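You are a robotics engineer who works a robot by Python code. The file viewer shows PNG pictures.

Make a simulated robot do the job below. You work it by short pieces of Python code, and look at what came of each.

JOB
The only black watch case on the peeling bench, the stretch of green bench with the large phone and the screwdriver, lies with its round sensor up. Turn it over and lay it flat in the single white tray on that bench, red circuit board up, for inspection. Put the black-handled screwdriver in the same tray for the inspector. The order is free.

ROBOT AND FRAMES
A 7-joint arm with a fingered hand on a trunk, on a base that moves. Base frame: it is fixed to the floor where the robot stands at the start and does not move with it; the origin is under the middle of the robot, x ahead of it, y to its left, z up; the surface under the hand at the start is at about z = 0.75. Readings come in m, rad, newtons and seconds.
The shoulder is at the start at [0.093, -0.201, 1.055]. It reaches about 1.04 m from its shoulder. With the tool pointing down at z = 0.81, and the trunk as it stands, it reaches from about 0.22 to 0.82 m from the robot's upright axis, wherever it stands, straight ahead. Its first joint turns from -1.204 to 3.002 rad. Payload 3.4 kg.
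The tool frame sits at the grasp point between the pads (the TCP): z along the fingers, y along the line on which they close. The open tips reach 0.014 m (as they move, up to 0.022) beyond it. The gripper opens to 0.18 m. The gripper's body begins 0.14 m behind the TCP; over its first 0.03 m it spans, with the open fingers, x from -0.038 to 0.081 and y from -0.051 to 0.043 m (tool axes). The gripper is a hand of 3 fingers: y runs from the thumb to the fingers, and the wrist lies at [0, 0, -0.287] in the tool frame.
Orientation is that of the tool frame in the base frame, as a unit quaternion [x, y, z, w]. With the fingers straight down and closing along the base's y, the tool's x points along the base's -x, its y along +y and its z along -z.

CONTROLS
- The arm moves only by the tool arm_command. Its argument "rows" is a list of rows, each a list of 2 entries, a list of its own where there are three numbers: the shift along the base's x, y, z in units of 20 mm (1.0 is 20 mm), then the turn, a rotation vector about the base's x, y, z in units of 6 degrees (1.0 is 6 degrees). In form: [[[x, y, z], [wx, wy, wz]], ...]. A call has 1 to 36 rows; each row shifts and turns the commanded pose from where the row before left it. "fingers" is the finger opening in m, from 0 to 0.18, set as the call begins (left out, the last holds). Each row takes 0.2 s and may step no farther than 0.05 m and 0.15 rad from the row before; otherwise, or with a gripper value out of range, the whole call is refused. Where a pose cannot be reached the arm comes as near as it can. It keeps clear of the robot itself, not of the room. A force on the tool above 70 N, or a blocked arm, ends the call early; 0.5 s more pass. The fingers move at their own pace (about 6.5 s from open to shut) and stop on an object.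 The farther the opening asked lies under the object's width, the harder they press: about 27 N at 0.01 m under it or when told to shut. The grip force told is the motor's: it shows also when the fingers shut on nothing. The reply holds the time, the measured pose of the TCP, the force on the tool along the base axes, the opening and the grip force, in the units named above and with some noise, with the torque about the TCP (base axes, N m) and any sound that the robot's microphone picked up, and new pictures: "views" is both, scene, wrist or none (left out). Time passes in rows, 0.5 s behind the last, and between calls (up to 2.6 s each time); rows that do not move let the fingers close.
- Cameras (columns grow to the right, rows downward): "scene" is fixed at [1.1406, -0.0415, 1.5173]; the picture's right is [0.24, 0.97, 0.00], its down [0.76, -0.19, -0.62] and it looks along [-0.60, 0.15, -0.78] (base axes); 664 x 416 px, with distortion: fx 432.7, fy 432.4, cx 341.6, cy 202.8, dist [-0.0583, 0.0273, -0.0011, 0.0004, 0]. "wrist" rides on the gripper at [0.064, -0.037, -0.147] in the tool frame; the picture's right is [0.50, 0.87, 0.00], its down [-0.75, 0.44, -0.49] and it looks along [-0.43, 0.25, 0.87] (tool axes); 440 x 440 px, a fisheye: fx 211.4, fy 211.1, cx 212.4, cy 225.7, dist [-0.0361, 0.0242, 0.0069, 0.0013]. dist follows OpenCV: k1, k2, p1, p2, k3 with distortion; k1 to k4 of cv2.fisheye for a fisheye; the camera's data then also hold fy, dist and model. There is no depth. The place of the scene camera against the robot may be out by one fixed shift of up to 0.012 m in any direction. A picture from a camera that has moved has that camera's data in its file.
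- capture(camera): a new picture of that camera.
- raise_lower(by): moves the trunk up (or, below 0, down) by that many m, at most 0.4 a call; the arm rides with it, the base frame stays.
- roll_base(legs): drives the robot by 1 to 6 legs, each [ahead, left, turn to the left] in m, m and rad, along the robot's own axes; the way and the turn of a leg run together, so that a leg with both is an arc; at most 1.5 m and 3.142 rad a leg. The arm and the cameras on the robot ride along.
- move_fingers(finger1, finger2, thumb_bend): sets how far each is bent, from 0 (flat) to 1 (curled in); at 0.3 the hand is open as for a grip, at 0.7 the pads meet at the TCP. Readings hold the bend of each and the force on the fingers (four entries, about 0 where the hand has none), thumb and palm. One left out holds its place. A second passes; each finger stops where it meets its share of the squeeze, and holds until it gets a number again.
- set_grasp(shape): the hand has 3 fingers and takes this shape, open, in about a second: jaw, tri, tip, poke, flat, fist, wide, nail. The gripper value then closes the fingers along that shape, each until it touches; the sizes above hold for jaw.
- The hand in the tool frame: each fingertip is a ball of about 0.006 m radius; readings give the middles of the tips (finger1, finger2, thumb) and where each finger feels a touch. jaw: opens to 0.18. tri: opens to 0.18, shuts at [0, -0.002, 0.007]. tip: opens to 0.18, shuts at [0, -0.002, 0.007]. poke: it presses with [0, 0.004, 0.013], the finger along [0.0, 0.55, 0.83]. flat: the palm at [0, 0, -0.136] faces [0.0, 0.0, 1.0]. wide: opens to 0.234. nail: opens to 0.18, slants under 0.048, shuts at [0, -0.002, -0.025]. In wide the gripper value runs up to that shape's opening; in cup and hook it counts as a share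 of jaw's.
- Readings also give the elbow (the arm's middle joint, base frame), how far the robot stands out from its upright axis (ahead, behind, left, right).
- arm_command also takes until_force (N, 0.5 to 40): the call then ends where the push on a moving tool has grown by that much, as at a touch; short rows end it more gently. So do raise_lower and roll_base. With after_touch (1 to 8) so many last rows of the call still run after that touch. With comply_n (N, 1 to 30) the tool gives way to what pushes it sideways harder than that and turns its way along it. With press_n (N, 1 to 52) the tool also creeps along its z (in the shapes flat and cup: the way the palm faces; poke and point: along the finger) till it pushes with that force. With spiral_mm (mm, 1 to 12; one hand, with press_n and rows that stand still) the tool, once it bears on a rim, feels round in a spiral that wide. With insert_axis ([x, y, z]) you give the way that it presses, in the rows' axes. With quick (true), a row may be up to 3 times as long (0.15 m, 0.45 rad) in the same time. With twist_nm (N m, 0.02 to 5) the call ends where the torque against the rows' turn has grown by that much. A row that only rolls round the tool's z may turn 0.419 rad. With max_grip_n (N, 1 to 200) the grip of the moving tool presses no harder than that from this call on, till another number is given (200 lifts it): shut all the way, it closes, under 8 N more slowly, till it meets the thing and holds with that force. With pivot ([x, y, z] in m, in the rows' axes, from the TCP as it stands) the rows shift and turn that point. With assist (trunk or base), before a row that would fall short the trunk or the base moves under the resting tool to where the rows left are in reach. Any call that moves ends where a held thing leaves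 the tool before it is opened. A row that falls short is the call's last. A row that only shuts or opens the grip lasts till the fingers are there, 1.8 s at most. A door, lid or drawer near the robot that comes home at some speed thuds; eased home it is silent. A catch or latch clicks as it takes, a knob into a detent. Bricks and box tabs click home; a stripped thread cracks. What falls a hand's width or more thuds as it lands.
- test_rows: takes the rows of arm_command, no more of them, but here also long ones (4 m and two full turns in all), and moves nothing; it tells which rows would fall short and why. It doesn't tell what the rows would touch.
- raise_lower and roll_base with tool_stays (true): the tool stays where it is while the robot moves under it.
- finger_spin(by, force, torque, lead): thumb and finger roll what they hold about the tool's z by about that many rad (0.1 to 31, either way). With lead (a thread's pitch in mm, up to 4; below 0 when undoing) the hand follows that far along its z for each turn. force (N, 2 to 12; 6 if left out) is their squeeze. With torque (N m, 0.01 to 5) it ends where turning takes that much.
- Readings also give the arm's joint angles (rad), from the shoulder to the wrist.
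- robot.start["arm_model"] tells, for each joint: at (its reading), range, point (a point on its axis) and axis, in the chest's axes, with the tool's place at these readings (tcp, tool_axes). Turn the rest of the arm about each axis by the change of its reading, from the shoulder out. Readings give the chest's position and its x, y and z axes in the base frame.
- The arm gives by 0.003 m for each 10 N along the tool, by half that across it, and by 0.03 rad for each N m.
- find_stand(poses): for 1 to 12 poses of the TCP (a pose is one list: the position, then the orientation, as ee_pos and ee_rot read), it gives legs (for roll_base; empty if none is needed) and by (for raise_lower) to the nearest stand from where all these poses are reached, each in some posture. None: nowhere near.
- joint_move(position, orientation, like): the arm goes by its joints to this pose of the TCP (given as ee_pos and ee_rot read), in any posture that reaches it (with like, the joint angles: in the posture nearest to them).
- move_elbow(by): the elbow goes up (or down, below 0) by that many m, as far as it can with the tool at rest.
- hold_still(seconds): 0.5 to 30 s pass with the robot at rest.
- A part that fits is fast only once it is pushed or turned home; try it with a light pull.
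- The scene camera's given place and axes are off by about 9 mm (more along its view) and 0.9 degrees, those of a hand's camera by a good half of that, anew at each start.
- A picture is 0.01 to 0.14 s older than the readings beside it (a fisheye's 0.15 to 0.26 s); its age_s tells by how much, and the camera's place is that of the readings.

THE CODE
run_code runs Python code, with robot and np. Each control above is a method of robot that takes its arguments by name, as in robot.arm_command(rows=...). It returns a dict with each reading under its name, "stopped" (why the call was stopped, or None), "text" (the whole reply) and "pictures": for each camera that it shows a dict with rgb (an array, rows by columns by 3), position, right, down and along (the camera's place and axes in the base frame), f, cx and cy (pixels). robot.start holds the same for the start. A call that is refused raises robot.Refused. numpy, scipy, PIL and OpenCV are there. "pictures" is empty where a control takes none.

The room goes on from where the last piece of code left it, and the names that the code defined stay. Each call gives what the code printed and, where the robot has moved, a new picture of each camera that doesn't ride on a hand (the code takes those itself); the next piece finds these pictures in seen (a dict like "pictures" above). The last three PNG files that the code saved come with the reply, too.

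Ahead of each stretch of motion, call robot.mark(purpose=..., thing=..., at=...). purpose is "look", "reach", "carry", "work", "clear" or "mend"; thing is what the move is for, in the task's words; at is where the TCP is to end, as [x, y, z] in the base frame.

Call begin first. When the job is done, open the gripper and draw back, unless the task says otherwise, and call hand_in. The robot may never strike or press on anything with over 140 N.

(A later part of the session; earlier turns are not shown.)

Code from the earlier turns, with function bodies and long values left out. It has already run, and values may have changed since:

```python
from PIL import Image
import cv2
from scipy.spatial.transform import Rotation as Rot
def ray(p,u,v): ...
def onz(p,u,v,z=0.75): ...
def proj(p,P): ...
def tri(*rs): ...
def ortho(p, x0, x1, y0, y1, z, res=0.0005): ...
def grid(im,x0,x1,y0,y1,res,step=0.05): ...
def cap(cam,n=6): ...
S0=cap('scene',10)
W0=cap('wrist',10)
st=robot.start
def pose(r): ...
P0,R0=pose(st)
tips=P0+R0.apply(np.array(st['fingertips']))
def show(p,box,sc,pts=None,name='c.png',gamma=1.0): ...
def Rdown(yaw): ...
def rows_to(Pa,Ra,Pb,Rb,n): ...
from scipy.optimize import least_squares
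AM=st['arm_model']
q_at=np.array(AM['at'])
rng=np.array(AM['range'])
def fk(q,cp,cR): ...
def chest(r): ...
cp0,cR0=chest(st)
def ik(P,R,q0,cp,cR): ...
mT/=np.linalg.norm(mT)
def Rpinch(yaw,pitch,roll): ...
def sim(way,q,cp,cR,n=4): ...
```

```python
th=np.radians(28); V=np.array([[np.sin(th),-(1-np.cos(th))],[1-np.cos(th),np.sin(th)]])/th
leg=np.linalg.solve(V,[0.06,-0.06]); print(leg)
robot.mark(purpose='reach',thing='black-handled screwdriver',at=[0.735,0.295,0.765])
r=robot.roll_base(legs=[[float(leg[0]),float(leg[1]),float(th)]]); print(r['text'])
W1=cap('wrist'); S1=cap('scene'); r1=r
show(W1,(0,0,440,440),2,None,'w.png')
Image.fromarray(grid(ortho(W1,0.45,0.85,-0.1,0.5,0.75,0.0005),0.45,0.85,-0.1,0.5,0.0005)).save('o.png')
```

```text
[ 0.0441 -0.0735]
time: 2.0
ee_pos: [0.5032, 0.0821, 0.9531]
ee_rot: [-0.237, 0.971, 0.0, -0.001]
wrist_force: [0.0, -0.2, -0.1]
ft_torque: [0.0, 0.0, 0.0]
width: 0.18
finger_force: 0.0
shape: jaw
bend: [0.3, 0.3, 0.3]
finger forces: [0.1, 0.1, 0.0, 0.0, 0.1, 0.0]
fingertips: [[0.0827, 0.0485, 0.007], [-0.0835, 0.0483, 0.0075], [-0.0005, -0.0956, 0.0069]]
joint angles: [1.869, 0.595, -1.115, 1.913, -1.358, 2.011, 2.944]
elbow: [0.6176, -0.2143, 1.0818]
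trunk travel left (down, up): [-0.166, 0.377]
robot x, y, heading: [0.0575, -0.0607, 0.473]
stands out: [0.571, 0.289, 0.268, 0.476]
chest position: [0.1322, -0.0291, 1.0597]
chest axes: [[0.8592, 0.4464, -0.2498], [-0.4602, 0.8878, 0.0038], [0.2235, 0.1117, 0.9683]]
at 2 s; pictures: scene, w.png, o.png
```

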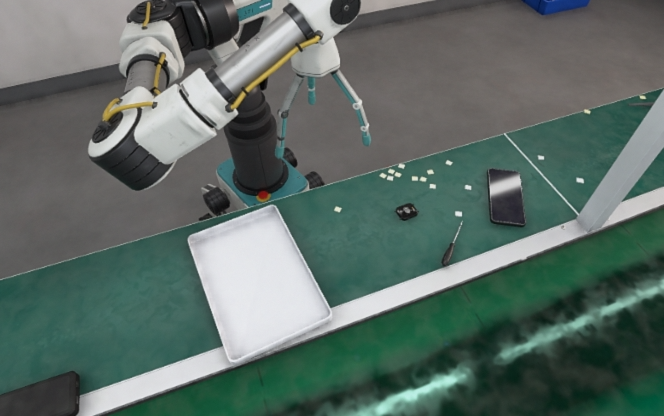

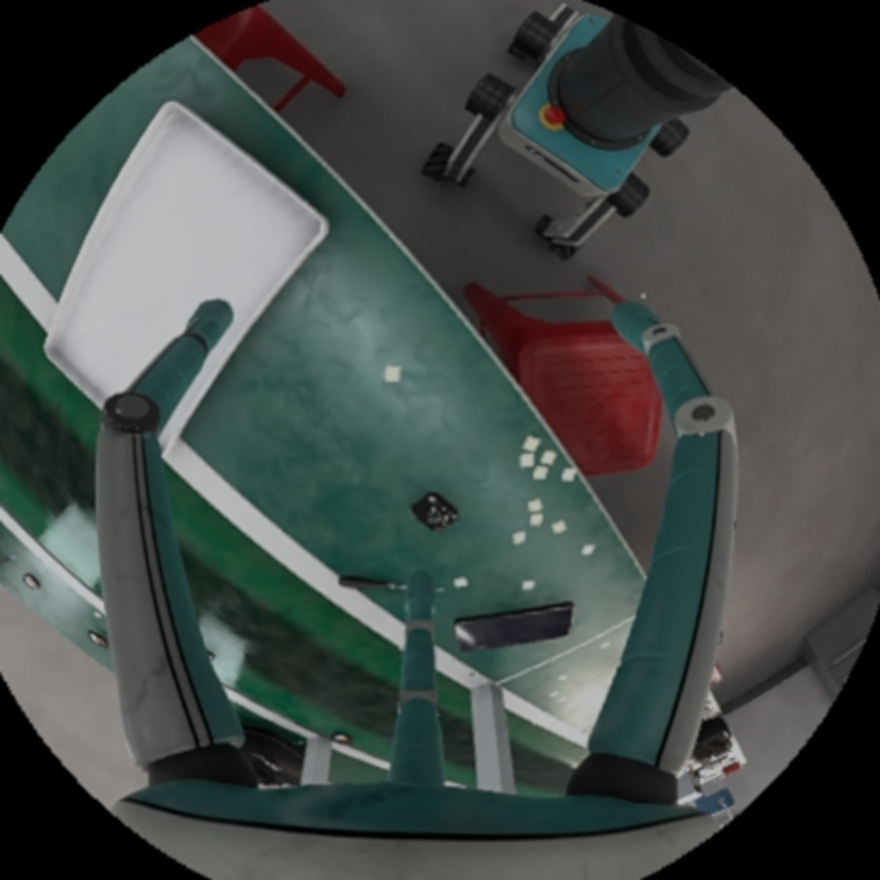

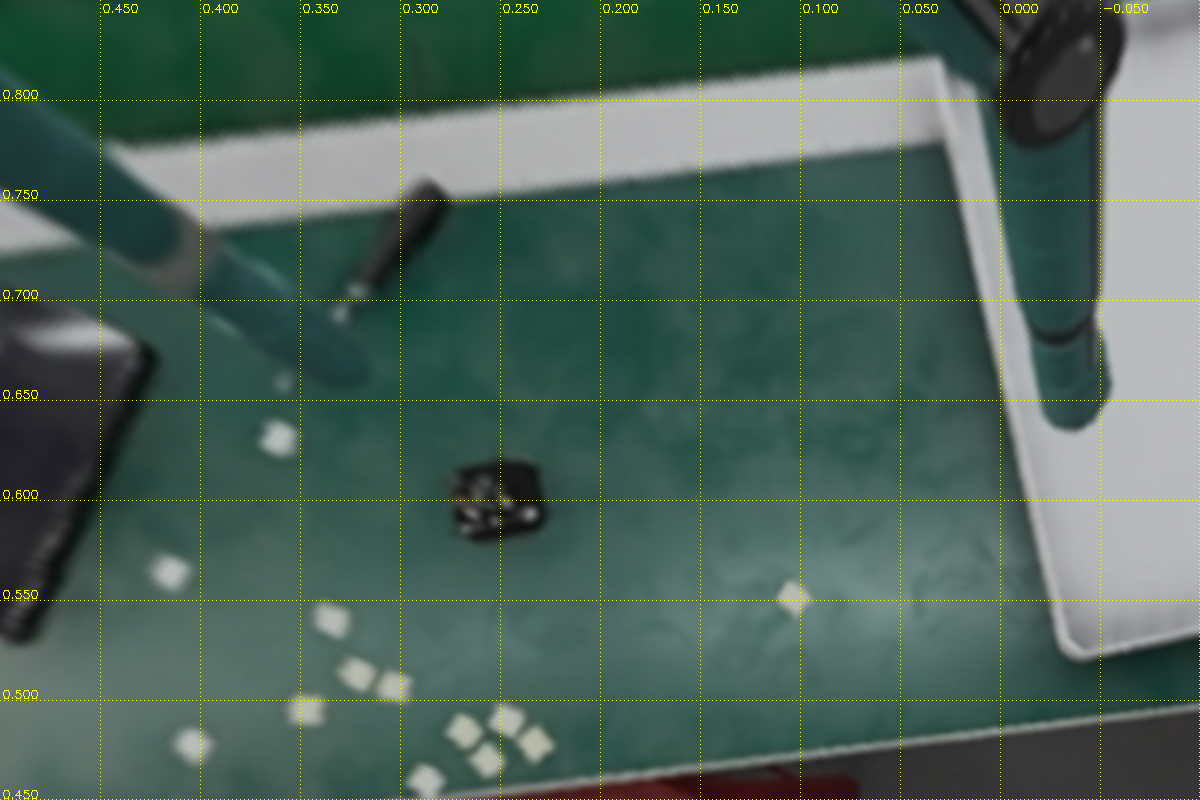

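```python
def chain(P,R,way,n=4):
    rows=[]
    for Pb,Rb in way:
        rows+=rows_to(P,R,Pb,Rb,n); P,R=np.array(Pb,float),Rb
    return rows
P,R=pose(r)
for nm,off,sg in [('th+f2',0,-1),('th+f2',0,1),('f1+f2',120,-1),('th+f1',-120,1)]:
  for py in (103,75):
    way=[([0.73,0.295,0.77],Rdown(140)),([0.76,-0.09,0.80],Rdown(103)),([0.605,0.24,0.75],Rpinch(98,28,off)),
     ([0.63,0.1,0.85],Rpinch((98+py)/2,25,off+sg*90)),([0.64,-0.08,0.78],Rpinch(py,20,off+sg*180))]
    print(nm,sg,py,robot.test_rows(rows=chain(P,R,way))['text'].split('\n')[0])
```

```text
th+f2 -1 103 would fall short: row 20 (row 20: joint 6, 7 at its end (1 is at the shoulder); short by 0.038 m and 0.314 rad; another posture of the arm reaches the last pose; with assist the robot looks for a place from which the rows are in reach)
th+f2 -1 75 would fall short: row 19, 20 (row 19: joint 3, 7 at its end (1 is at the shoulder); short by 0.024 m and 0.192 rad; another posture of the arm reaches the last pose; with assist the robot looks for a place from which the rows are in reach)
th+f2 1 103 every row is in reach
th+f2 1 75 every row is in reach
f1+f2 -1 103 every row is in reach
f1+f2 -1 75 every row is in reach
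th+f1 1 103 every row is in reach
th+f1 1 75 every row is in reach
at 2 s; pictures: scene
```

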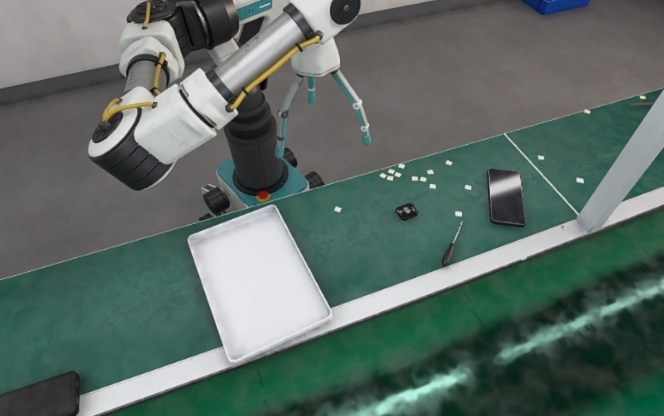

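```python
def mkrows(poses,P,R):
    rows=[]
    for Pb,Rb in poses:
        rows.append([[float(x) for x in (np.array(Pb)-P)/0.02],[float(x) for x in (Rb*R.inv()).as_rotvec()/np.radians(6)]]); P,R=np.array(Pb,float),Rb
    return rows
def ease(n):
    t=np.arange(1,n+1)/n; return 0.35*t+0.65*(3*t**2-2*t**3)
def bez(C,s):
    C=[np.array(c,float) for c in C]
    while len(C)>1: C=[a+(b-a)*s for a,b in zip(C[:-1],C[1:])]
    return C[0]
def path(P,R,Pb,Rb,n,via=()):
    w=(Rb*R.inv()).as_rotvec()
    return [(bez([P,*via,Pb],s),Rot.from_rotvec(w*s)*R) for s in ease(n)]
def brief(r):
    print('\n'.join(l for l in r['text'].split('\n') if not l.startswith(('chest','stands','robot x','trunk')))); 
Z=[[0,0,0],[0,0,0]]
P,R=pose(r)
robot.mark(purpose='reach',thing='black-handled screwdriver',at=[0.729,0.297,0.772])
r=robot.arm_command(rows=mkrows(path(P,R,[0.727,0.295,0.825],Rdown(140),22,via=[[0.70,0.27,0.93]]),P,R),fingers=0.05); brief(r)
W2=cap('wrist'); S2=cap('scene'); r2=r
def tipsW(r):
    P,R=pose(r); return P+R.apply(np.array(r['fingertips']))
show(W2,(0,0,440,440),2,tipsW(r),'w.png')
Image.fromarray(grid(ortho(W2,0.55,0.82,0.17,0.42,0.755,0.00025),0.55,0.82,0.17,0.42,0.00025)).save('o.png')
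show(S2,(380,150,520,290),6,tipsW(r),'s.png')
```

```text
time: 7.7
ee_pos: [0.7259, 0.2946, 0.8253]
ee_rot: [0.94, -0.342, -0.001, 0.002]
wrist_force: [0.9, -0.2, 1.1]
ft_torque: [-0.03, 0.01, 0.04]
width: 0.0487
finger_force: 0.1
shape: jaw
bend: [0.59, 0.59, 0.59]
finger forces: [0.0, 0.0, 0.0, 0.1, 0.0, 0.1]
fingertips: [[0.0267, 0.0145, 0.008], [-0.0265, 0.0151, 0.0066], [-0.0003, -0.0319, 0.0084]]
joint angles: [1.899, 0.122, -1.543, 0.719, -1.55, 1.656, 0.204]
elbow: [0.5833, -0.0329, 1.0859]
joints allow a turn about the tool's z of: [2.793, -3.142]
at 8 s; pictures: scene, w.png, o.png, s.png
```

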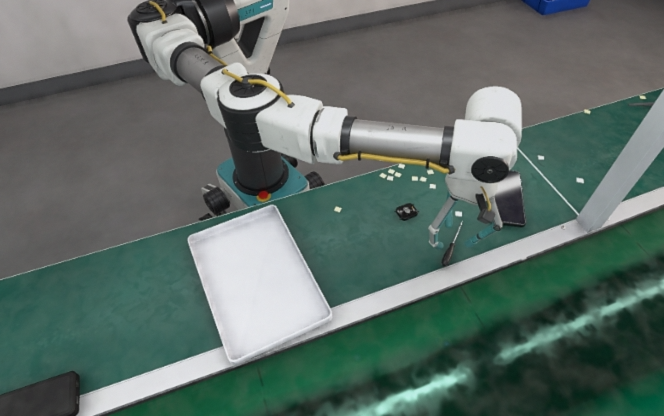

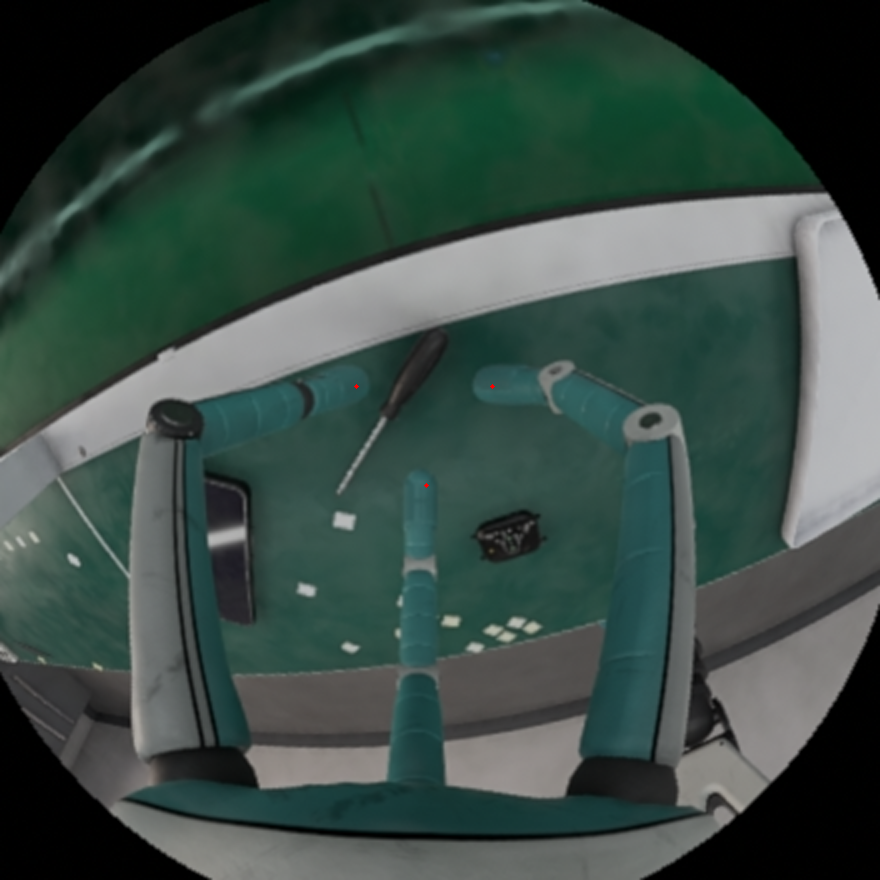

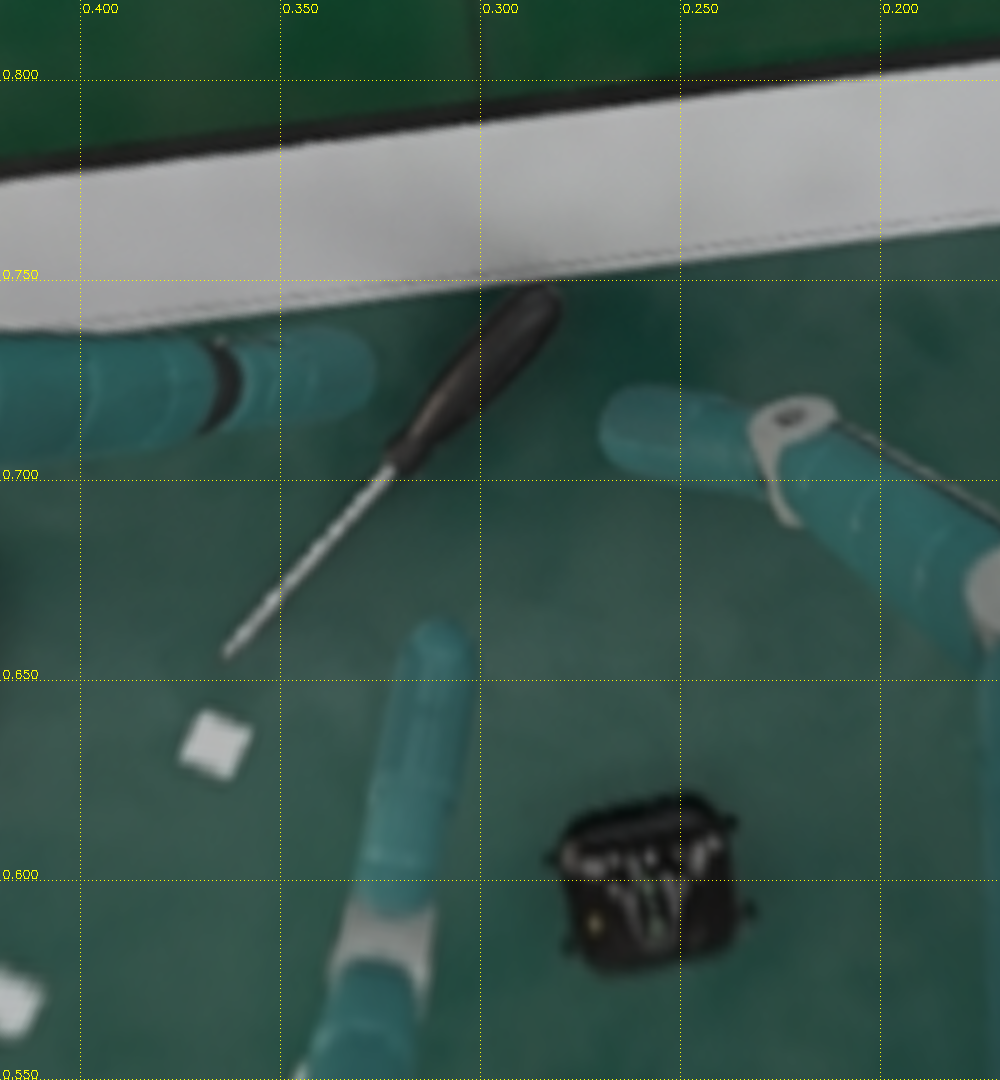

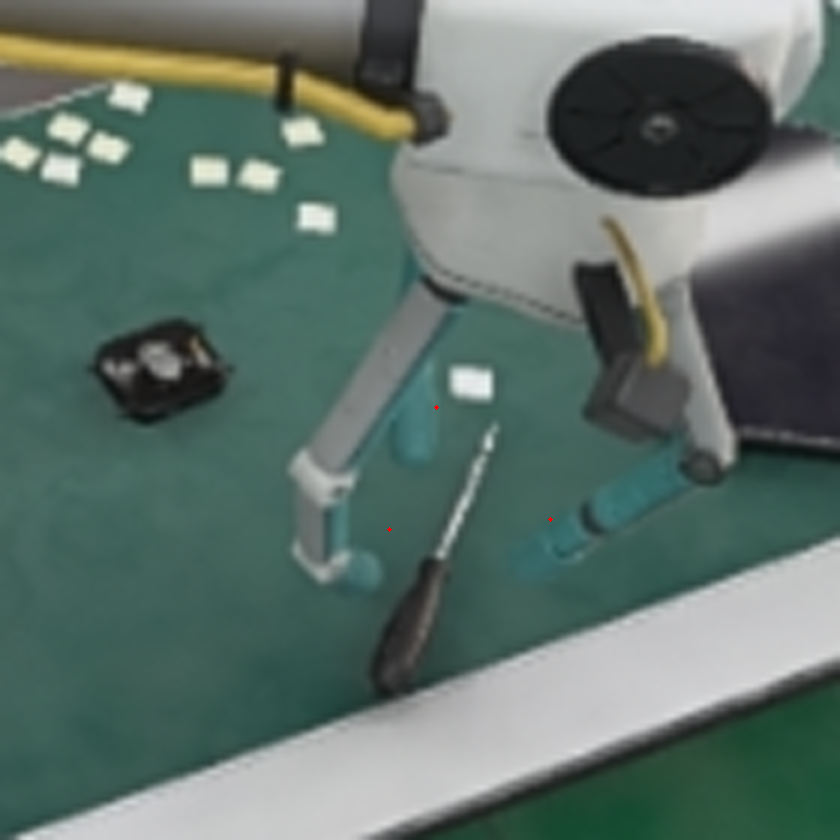

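```python
from scipy import ndimage as ndi
def blobs(p):
    a=p['rgb'].astype(float); g=a[...,0]; bg=cv2.medianBlur(p['rgb'][...,0].copy(),31).astype(float)
    d=g-bg; m=(d>0.5*(np.minimum(ndi.maximum_filter(g,7),255)-bg))&(d>35)
    lab,n=ndi.label(m); out=[]
    for i in range(1,n+1):
        mm=lab==i
        if 6<=mm.sum()<=400:
            md=ndi.binary_dilation(mm)&((lab==0)|mm); wgt=np.clip(d,0,None)*md
            v,u=ndi.center_of_mass(wgt); out.append((u,v,mm.sum()))
    return np.array(out)
chips0=[(337.8,209.3),(458.3,213.5),(468,187),(449,162.5),(430.3,171.7),(432.5,186),(423,178.8),(414.7,178.3),(401.3,165.7),(391,171),(397.7,174.3),(390,178),(383,175.3)]
C0=np.array([onz(S0,*c) for c in chips0])
def match(p,pred,tol):
    B=blobs(p); o=[]
    for i,uv in enumerate(pred):
        d=np.linalg.norm(B[:,:2]-uv,axis=1); j=d.argmin()
        if d[j]<tol: o.append((i,B[j,:2]))
    return o
obs=[(S0,match(S0,np.array(chips0),2))]
for p in (W0,W1,W2): obs.append((p,match(p,proj(p,C0+[-0.016,0.012,0]),4)))
for p,o in obs: print([i for i,_ in o])
ims=[]
for p,rr in ((W0,st),(W2,r2),(S0,st),(S1,r1),(S2,r2)):
    row=[]
    for u,v in proj(p,tipsW(rr)):
        u0,v0=int(round(u)),int(round(v))
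        if p['model']!='fisheye': u0-=4; v0+=6
        print((u0,v0),end=' ')
        im=show(p,(u0-14,v0-14,u0+15,v0+15),8,None,None,0.8); im[116,::3]=(255,255,0); im[::3,116]=(255,255,0); row.append(im)
    print(); ims.append(np.vstack(row))
Image.fromarray(np.hstack(ims)).save('t.png')
show(W2,(228,245,282,290),20,None,'c.png',0.55)
```

```text
[0, 1, 2, 3, 4, 5, 6, 7, 8, 9, 10, 11, 12]
[0, 1, 9, 11, 12]
[0, 1, 2, 3, 4, 5, 6, 7, 8, 9, 10, 11, 12]
[1, 2, 3, 7, 8, 9, 10, 11, 12]
(317, 159) (212, 292) (108, 159) 
(245, 192) (212, 242) (178, 192) 
(255, 100) (266, 154) (187, 138) 
(312, 100) (366, 141) (280, 153) 
(440, 244) (448, 223) (467, 242)
at 8 s; pictures: t.png, c.png
```

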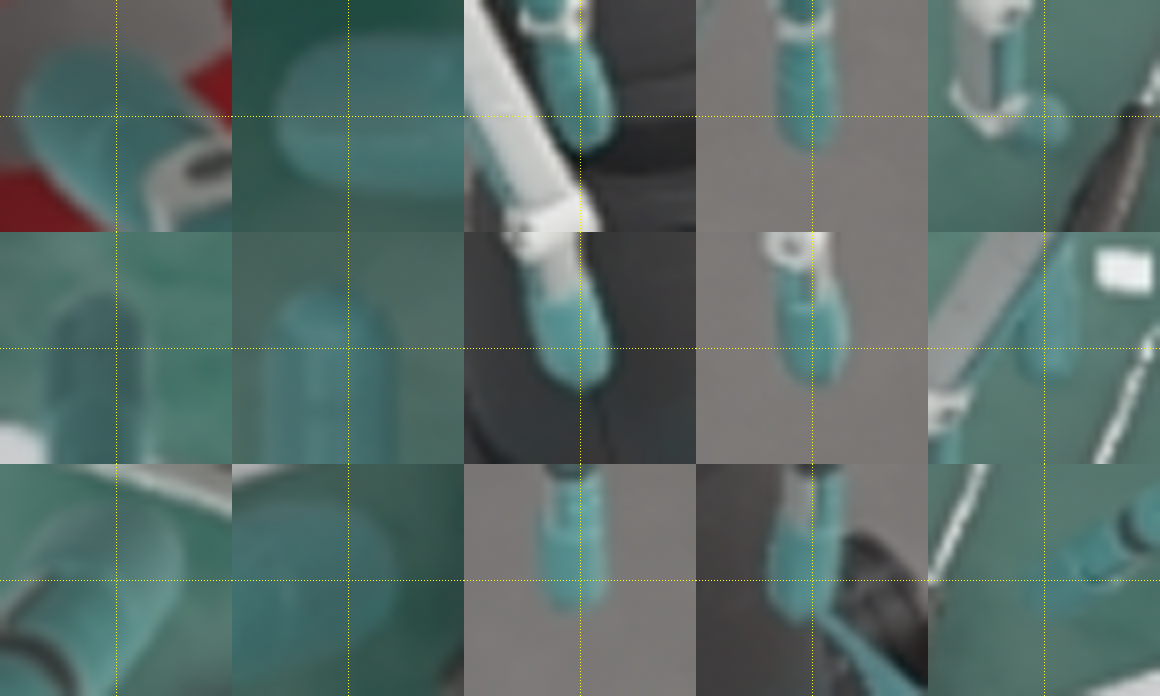

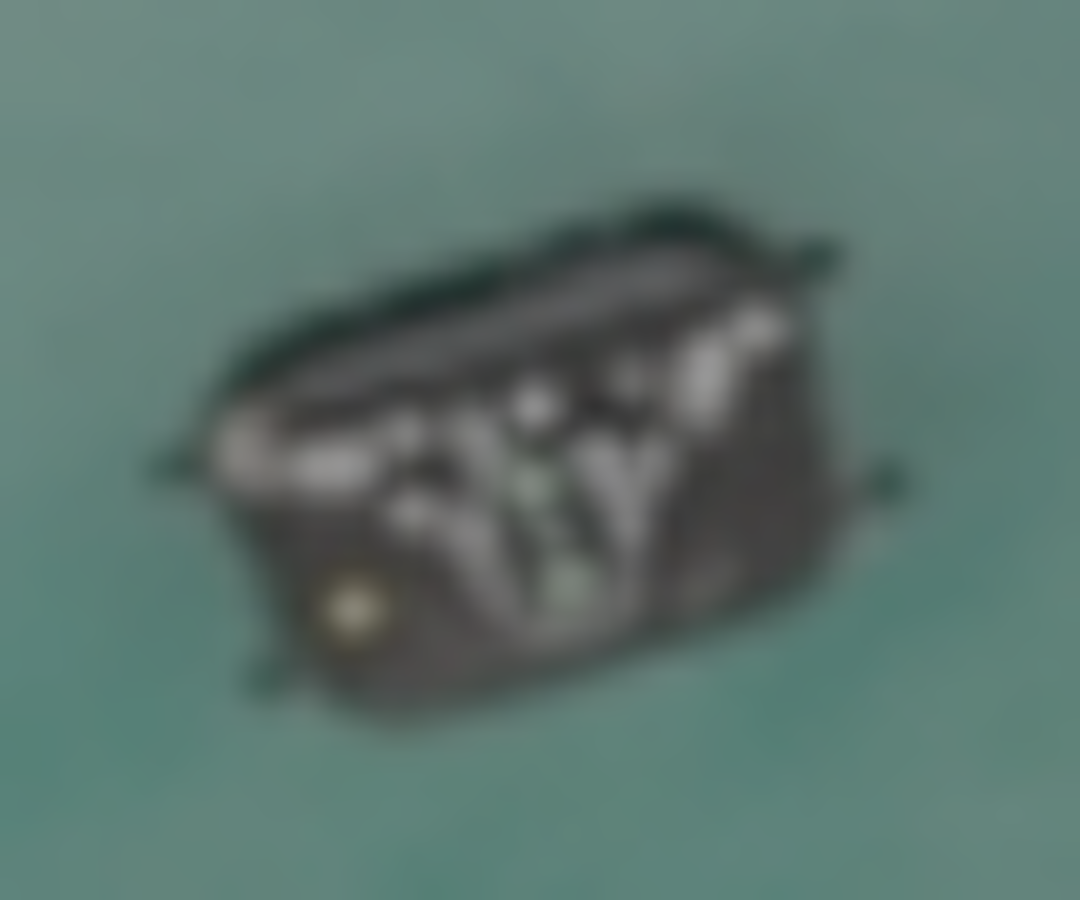

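```python
tipobs=[(W0,st,[(313.5,158.3),(209.6,291.3),(108.5,157.1)]),(W2,r2,[(244.6,191.6),(209.8,241.9),(175.8,190.5)]),
(S0,st,[(255.4,100.5),(266,155),(186.1,138)]),(S1,r1,[(311.4,100.7),(366.6,141.7),(278.5,154)]),(S2,r2,[(439.8,245),(448.5,224),(468,243)])]
def adj(p,x):
    A=np.stack([p['right'],p['down'],p['along']],1); q=dict(p); B=A@Rot.from_rotvec(x[3:6]).as_matrix()
    q['position']=p['position']+A@x[:3]; q['right'],q['down'],q['along']=B.T; return q
def cal(p,x=None):
    x=XC if x is None else x
    return adj(p,x[:6] if p['model']=='fisheye' else x[6:12])
def bundle(zprior=(0.75,0.02)):
    def f(x):
        C=np.c_[x[13:].reshape(-1,2),np.full(13,x[12])]; res=[]
        for p,o in obs:
            if len(o): res+=list((proj(cal(p,x),C[[i for i,_ in o]])-np.array([u for _,u in o])).ravel()/0.5)
        for p,rr,uv in tipobs:
            d=(proj(cal(p,x),tipsW(rr))-np.array(uv)).ravel()/0.8; res+=list(d[~np.isnan(d)])
        return np.r_[res,x[:3]/0.004,x[3:6]/0.008,x[6:9]/0.01,x[9:12]/0.015,(x[12]-zprior[0])/zprior[1]]
    s=least_squares(f,np.r_[np.zeros(12),0.75,C0[:,:2].ravel()],loss='soft_l1',x_scale=0.01)
    print(s.x[:13],'rms',np.sqrt(np.mean(s.fun**2)),np.abs(s.fun).max()); return s.x
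XC=bundle()
w2=cal(W2); s0=cal(S0); w1=cal(W1); w0=cal(W0)
ims=[grid(ortho(p,0.64,0.78,0.26,0.38,XC[12]+0.007,0.0002),0.64,0.78,0.26,0.38,0.0002,0.02) for p in (w2,s0)]
Image.fromarray(np.hstack(ims)).save('o.png')
ims=[grid((255*(ortho(p,0.56,0.64,0.215,0.295,XC[12]+0.006,0.0002)/255.)**0.6).astype(np.uint8),0.56,0.64,0.215,0.295,0.0002,0.02) for p in (w2,s0,w1)]
Image.fromarray(np.hstack(ims)).save('o2.png')
# pins of the watch case
pw2=[(228+(u/20)-.5,245+(v/20)-.5) for u,v in [(175,465),(270,678),(885,482),(818,260)]]
ps0=[(386+(u/24)-.5,195+(v/24)-.5) for u,v in [(772,395),(655,225),(215,395),(345,583)]]
for a,b in zip(pw2,ps0): print(onz(w2,*a,0.756),onz(s0,*b,0.756),tri(ray(w2,*a),ray(s0,*b)))
for k,a,b,c in [('NL',(274,205.5),(216,203),(163.5,113.5)),('NR',(188,237),(112,177),(85,51)),('FR',(232,362),(107,288),(23,176)),('FL',(331.5,316),(181,308),(83,229))]:
    print(k,tri(ray(s0,*a),ray(w0,*b),ray(w1,*c)))
```

```text
[ 0.0008  0.0015 -0.0013  0.002   0.0066 -0.011   0.0144 -0.0007  0.0054
  0.015  -0.0066 -0.0032  0.7486] rms 0.9742472081343884 7.78935243567679
[0.6046 0.2793 0.756 ] [0.6038 0.2767 0.756 ] (array([0.5995, 0.2792, 0.7501]), [np.float64(0.00010308436660035422), np.float64(0.00010308436660040168)])
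[0.5827 0.2744 0.756 ] [0.582  0.2731 0.756 ] (array([0.5797, 0.2743, 0.753 ]), [np.float64(9.234602137205035e-06), np.float64(9.234602137127828e-06)])
[0.5926 0.2291 0.756 ] [0.5913 0.2265 0.756 ] (array([0.5882, 0.228 , 0.7515]), [np.float64(0.00011942228096045318), np.float64(0.00011942228096056091)])
[0.6142 0.234  0.756 ] [0.615  0.2313 0.756 ] (array([0.6112, 0.233 , 0.7515]), [np.float64(0.000594267940220582), np.float64(0.0005942679402203769)])
NL (array([ 0.5192, -0.0315,  0.7643]), [np.float64(0.0008101685706315005), np.float64(0.0016786427424940735), np.float64(0.0020965814647579952)])
NR (array([ 0.564 , -0.2189,  0.7684]), [np.float64(0.001644176874970542), np.float64(0.0005908218112033824), np.float64(0.0017676340580428426)])
FR (array([ 0.8501, -0.1519,  0.7691]), [np.float64(0.0007262210549993834), np.float64(0.0020976395056443503), np.float64(0.0025700628459577966)])
FL (array([0.8046, 0.0378, 0.7655]), [np.float64(0.003928918480226551), np.float64(0.0024237331317874073), np.float64(0.003750190428166686)])
at 8 s; pictures: o.png, o2.png
```

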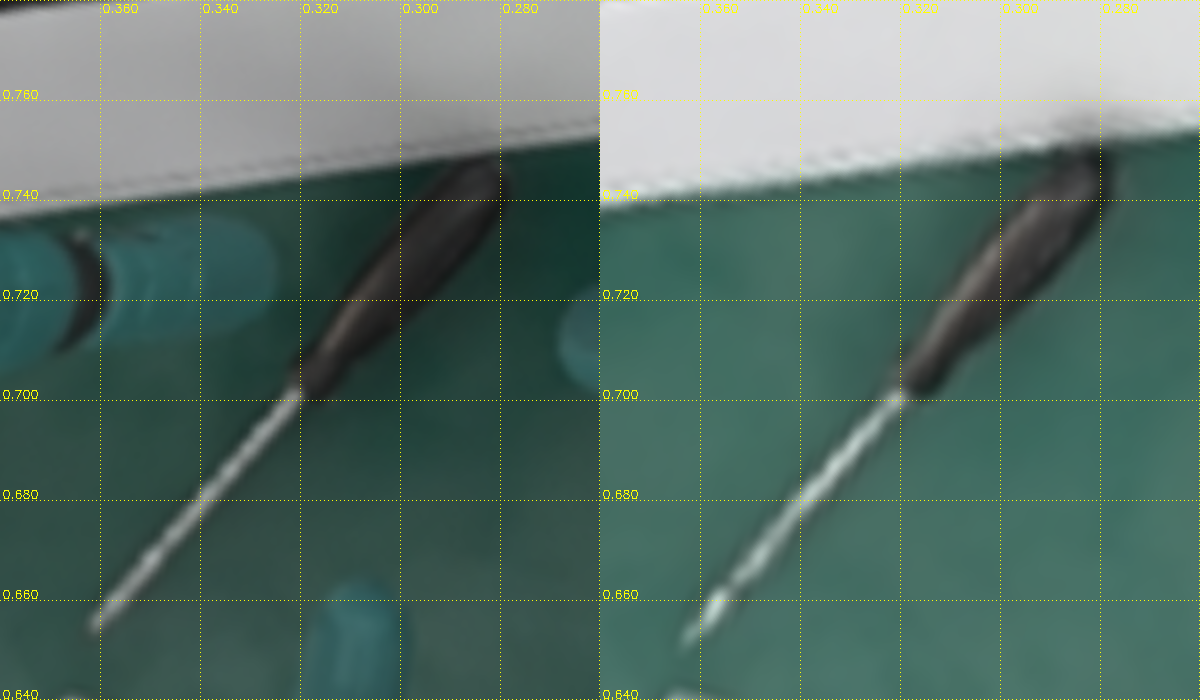

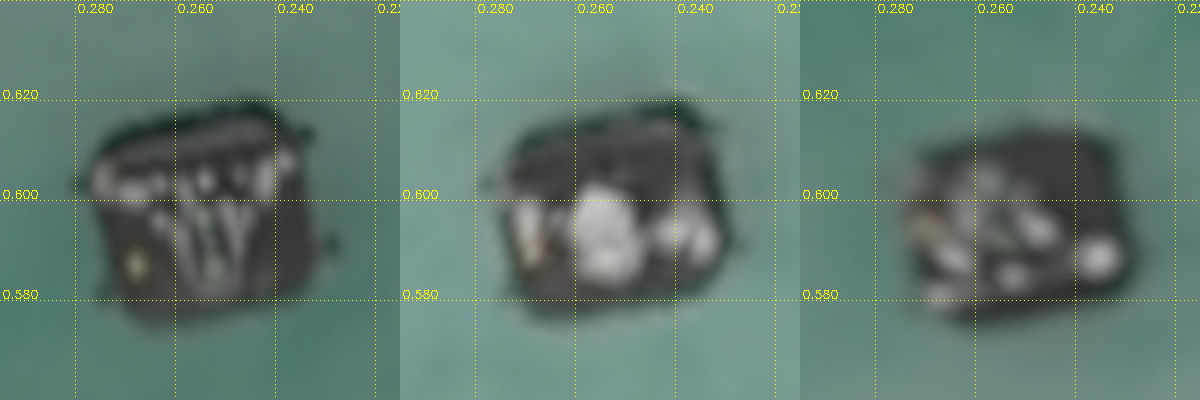

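```python
P,R=pose(r)
G=np.array([0.7232,0.2933,0.768]); Rg=Rdown(139)
robot.mark(purpose='reach',thing='black-handled screwdriver',at=[0.7232,0.2933,0.764])
rows=mkrows(path(P,R,G,Rg,8,via=[[G[0],G[1],0.80]]),P,R)+[[[0,0,-0.05],[0,0,0]]]*9+[[[0,0,0.05],[0,0,0]]]
r=robot.arm_command(rows=rows,fingers=0.039,until_force=2.5,after_touch=1); brief(r)
W3=cap('wrist'); r3=r; print(tipsW(r))
show(cal(W3),(150,140,280,270),7,tipsW(r),'w.png',0.8)
```

```text
time: 12.7
ee_pos: [0.7211, 0.2935, 0.7646]
ee_rot: [0.937, -0.349, 0.0, -0.002]
wrist_force: [0.8, -0.4, -0.3]
ft_torque: [0.02, 0.01, 0.0]
width: 0.0389
finger_force: 0.0
shape: jaw
bend: [0.61, 0.62, 0.61]
finger forces: [0.0, 0.1, 0.0, 0.0, 0.1, 0.0]
fingertips: [[0.0246, 0.0124, 0.008], [-0.0221, 0.0134, 0.007], [-0.0004, -0.0265, 0.0067]]
joint angles: [1.82, 0.145, -1.564, 0.778, -1.581, 1.569, 0.255]
elbow: [0.5876, -0.0407, 1.0546]
joints allow a turn about the tool's z of: [2.793, -3.142]
a touch in row 15; it went on from row 18
[[0.7316 0.2681 0.7565]
 [0.6956 0.2978 0.7576]
 [0.7381 0.3138 0.758 ]]
at 13 s; pictures: scene, w.png
```

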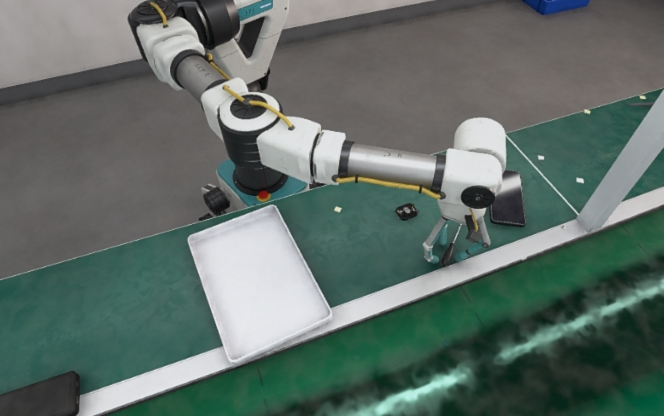

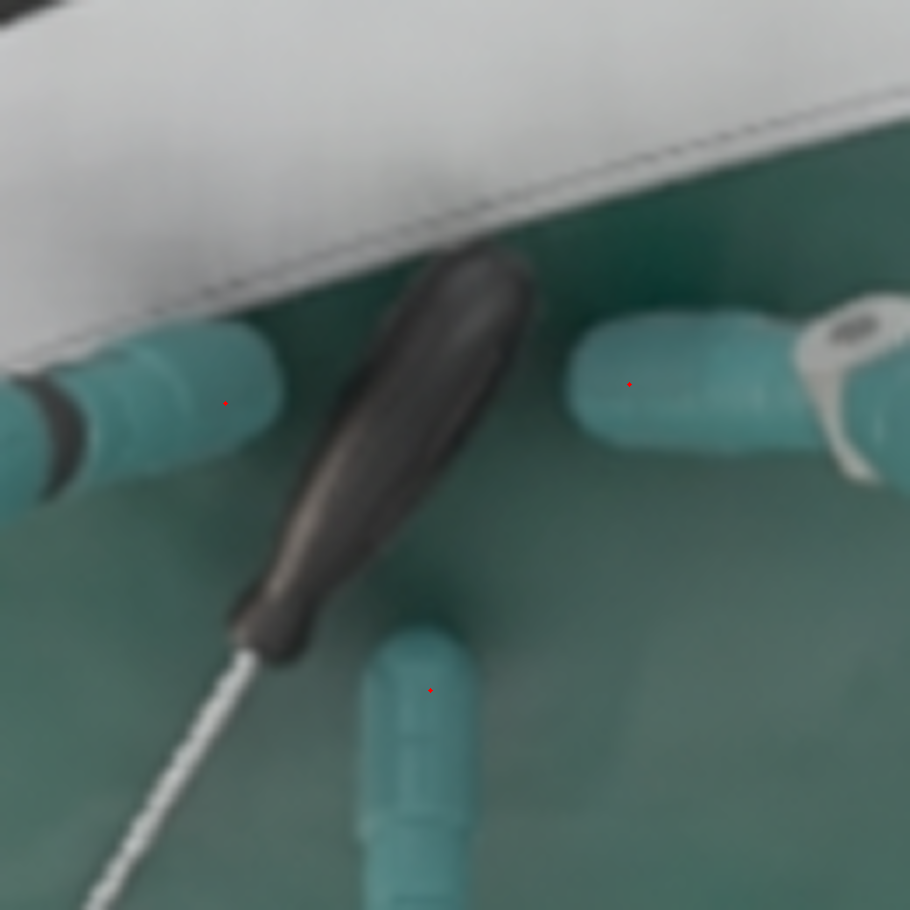

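```python
r=robot.arm_command(rows=[[[0.05,0.04,-0.025],[0,0,0]]]+[Z]*7,fingers=0.0,max_grip_n=9); brief(r)
W4=cap('wrist'); r4=r; print(tipsW(r))
show(cal(W4),(150,140,280,270),7,tipsW(r),'w.png',0.8)
```

```text
time: 14.7
ee_pos: [0.7228, 0.2937, 0.7666]
ee_rot: [0.937, -0.35, 0.002, -0.003]
wrist_force: [0.4, 0.2, 3.4]
mean force: [-0.13, 0.15, 1.07]
ft_torque: [0.0, 0.02, 0.02]
width: 0.0165
finger_force: 4.8
shape: jaw
bend: [0.7, 0.7, 0.65]
finger forces: [3.3, 3.5, 0.0, 0.0, 4.8, 0.0]
fingertips: [[0.0061, 0.0055, 0.0056], [-0.005, 0.0054, 0.005], [-0.0002, -0.016, 0.0078]]
touch: [[0.0051, 0.0031, 0.0077], [-0.0041, 0.0021, 0.0073], [0.0015, -0.0119, 0.008]]
joint angles: [1.82, 0.143, -1.564, 0.77, -1.581, 1.569, 0.248]
elbow: [0.5862, -0.0399, 1.0559]
joints allow a turn about the tool's z of: [2.793, -3.142]
[[0.7238 0.2856 0.761 ]
 [0.7155 0.2929 0.7616]
 [0.7332 0.3059 0.7589]]
at 15 s; pictures: scene, w.png
```

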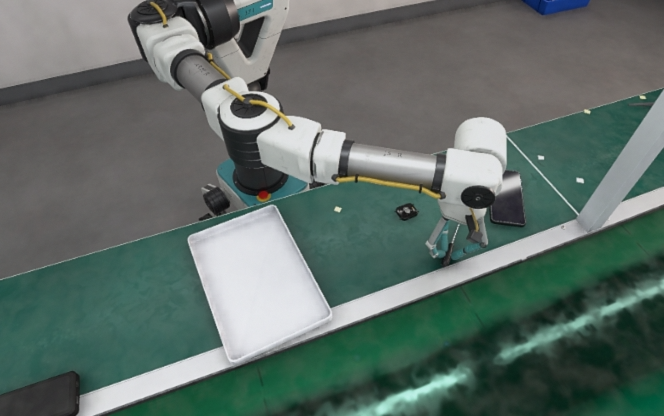

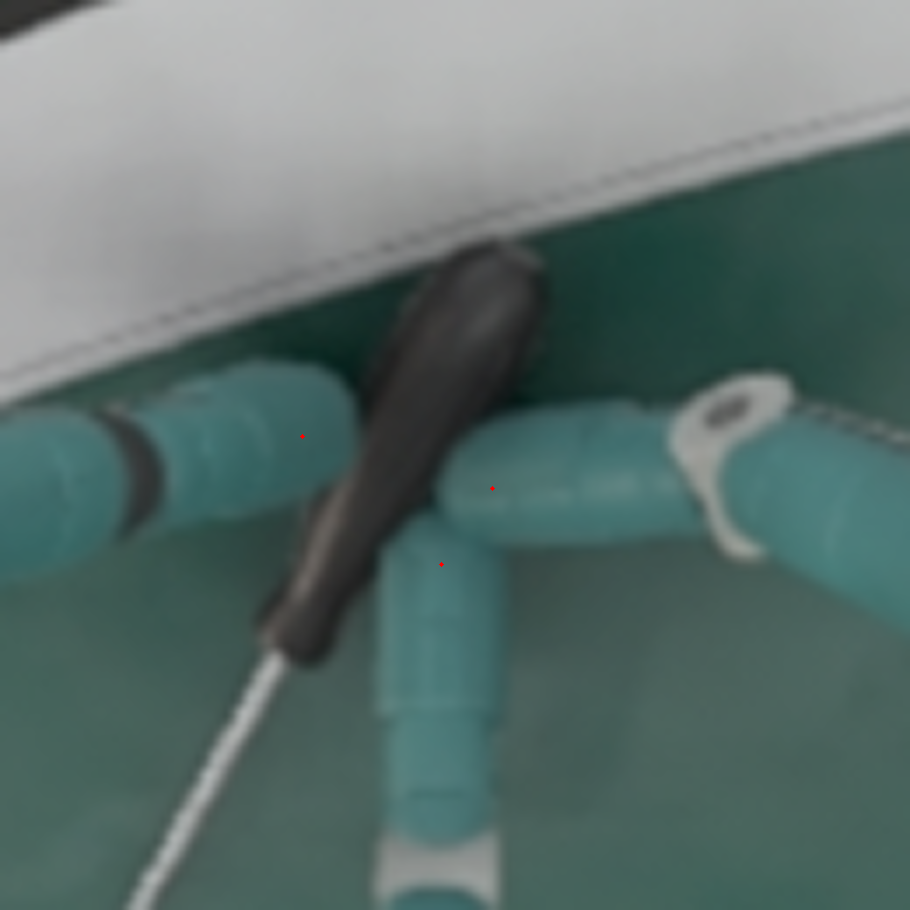

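```python
robot.mark(purpose='carry',thing='black-handled screwdriver',at=[0.765,-0.10,0.77])
r=robot.arm_command(rows=[[[0,0,d],[0,0,0]] for d in (0.15,0.25,0.35,0.35)]); brief(r)
W5=cap('wrist',3); r5=r; print(tipsW(r))
show(cal(W5),(130,140,280,300),6,tipsW(r),'w.png',0.8)
```

```text
time: 16.0
ee_pos: [0.7233, 0.294, 0.7863]
ee_rot: [0.937, -0.349, 0.001, -0.003]
wrist_force: [0.3, -0.3, 0.1]
ft_torque: [-0.03, -0.01, -0.01]
width: 0.0156
finger_force: 5.0
shape: jaw
bend: [0.7, 0.7, 0.66]
finger forces: [2.5, 2.8, 0.0, 0.0, 3.8, 0.0]
fingertips: [[0.0061, 0.0055, 0.0056], [-0.005, 0.0054, 0.005], [-0.0004, -0.0154, 0.0071]]
touch: [[0.0051, 0.0032, 0.0093], [-0.0049, 0.0024, 0.0092], [0.0002, -0.0119, 0.0087]]
joint angles: [1.848, 0.143, -1.555, 0.773, -1.573, 1.597, 0.25]
elbow: [0.5878, -0.039, 1.0667]
joints allow a turn about the tool's z of: [2.793, -3.142]
[[0.7243 0.2859 0.7807]
 [0.716  0.2932 0.7813]
 [0.7331 0.3059 0.7793]]
at 16 s; pictures: scene, w.png
```

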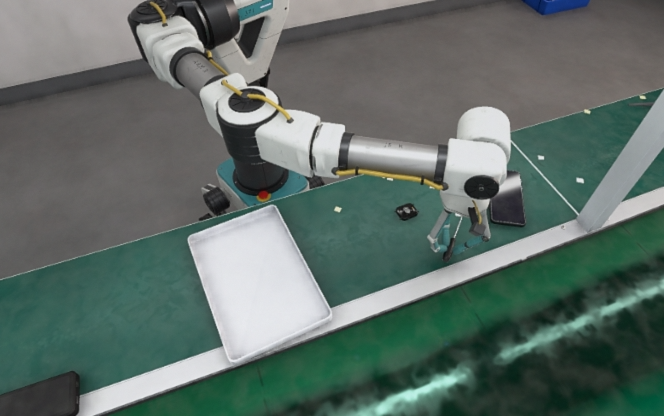

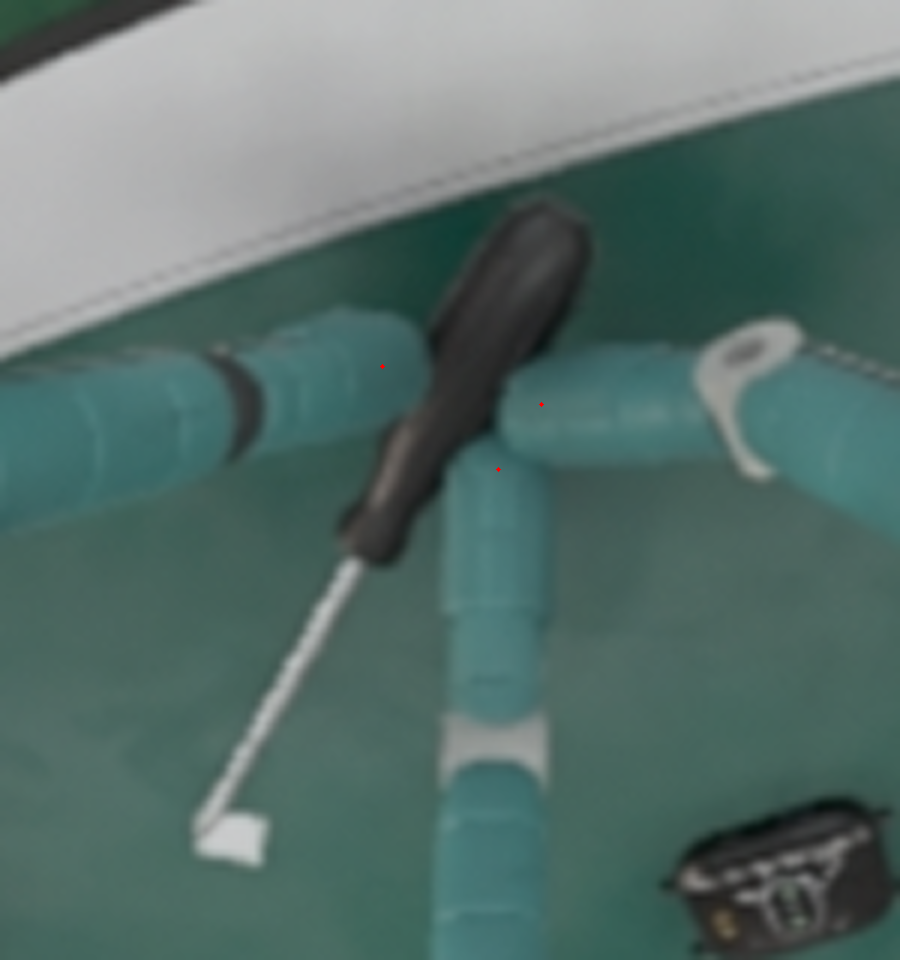

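```python
P,R=pose(r)
T=np.array([0.765,-0.105,0.782])
r=robot.arm_command(rows=mkrows(path(P,R,T,Rdown(112),20,via=[[0.73,0.22,0.815],[0.755,-0.03,0.83],[0.765,-0.105,0.825]]),P,R)); brief(r)
W6=cap('wrist',2); r6=r
show(cal(W6),(0,0,440,440),2,tipsW(r),'w.png')
if r['stopped'] is None and r['width']>0.01:
    r=robot.arm_command(rows=[[[0,0,-0.15],[0,0,0]]]*2+[[[0,0,-0.06],[0,0,0]]]*12,until_force=2.0); brief(r)
    W7=cap('wrist',2); show(cal(W7),(130,140,280,300),6,tipsW(r),'w2.png')
```

```text
time: 17.7
ee_pos: [0.7354, 0.1655, 0.8128]
ee_rot: [0.913, -0.408, -0.001, 0.0]
wrist_force: [-0.5, 0.5, 0.4]
ft_torque: [0.0, 0.01, -0.02]
width: 0.0001
finger_force: 1.9
shape: jaw
bend: [0.7, 0.7, 0.7]
finger forces: [0.1, 0.1, 0.0, 0.1, 0.0, 0.1]
fingertips: [[0.0065, 0.0037, 0.008], [-0.0049, 0.0026, 0.0075], [-0.0004, -0.0073, 0.0083]]
joint angles: [1.874, 0.496, -1.534, 1.178, -1.553, 1.644, 0.431]
elbow: [0.6187, -0.174, 1.074]
joints allow a turn about the tool's z of: [2.443, -3.316]
stopped in row 7: the held thing left the tool; the commanded pose is now the measured one
at 18 s; pictures: scene, w.png
```

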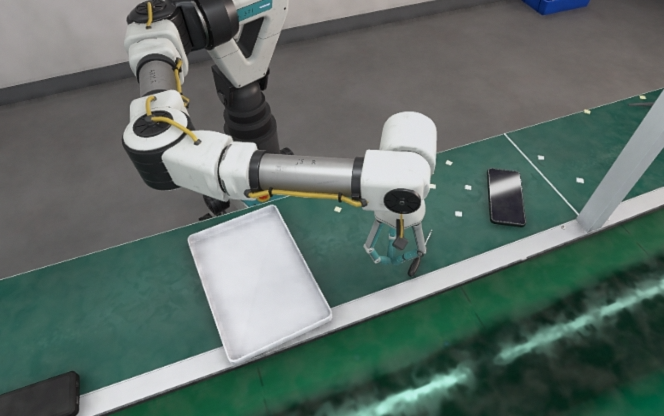

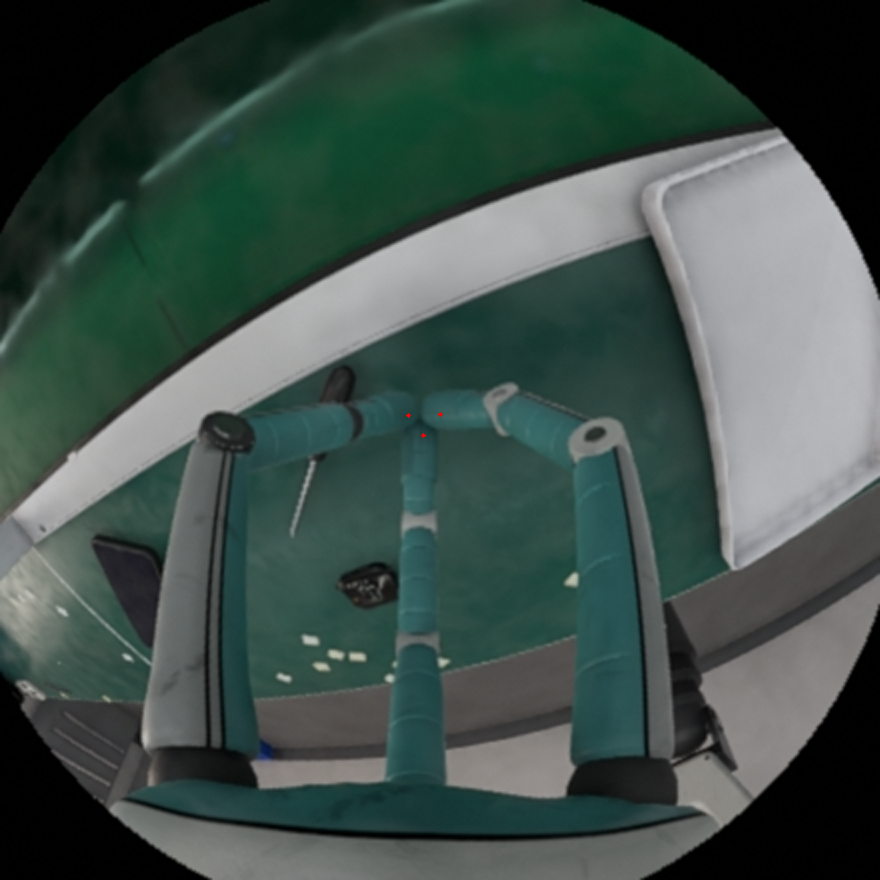

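```python
W6=cap('wrist'); S6=cap('scene')
ims=[grid(ortho(cal(p),0.64,0.78,0.17,0.29,0.756,0.0002),0.64,0.78,0.17,0.29,0.0002,0.02) for p in (W6,S6)]
Image.fromarray(np.hstack(ims)).save('o.png')
u,v=proj(cal(W4),[0.597,0.2535,0.754])[0].astype(int)
show(W4,(u-30,v-22,u+30,v+22),18,None,'c.png',0.55)
```

```text
at 18 s; pictures: o.png, c.png
```

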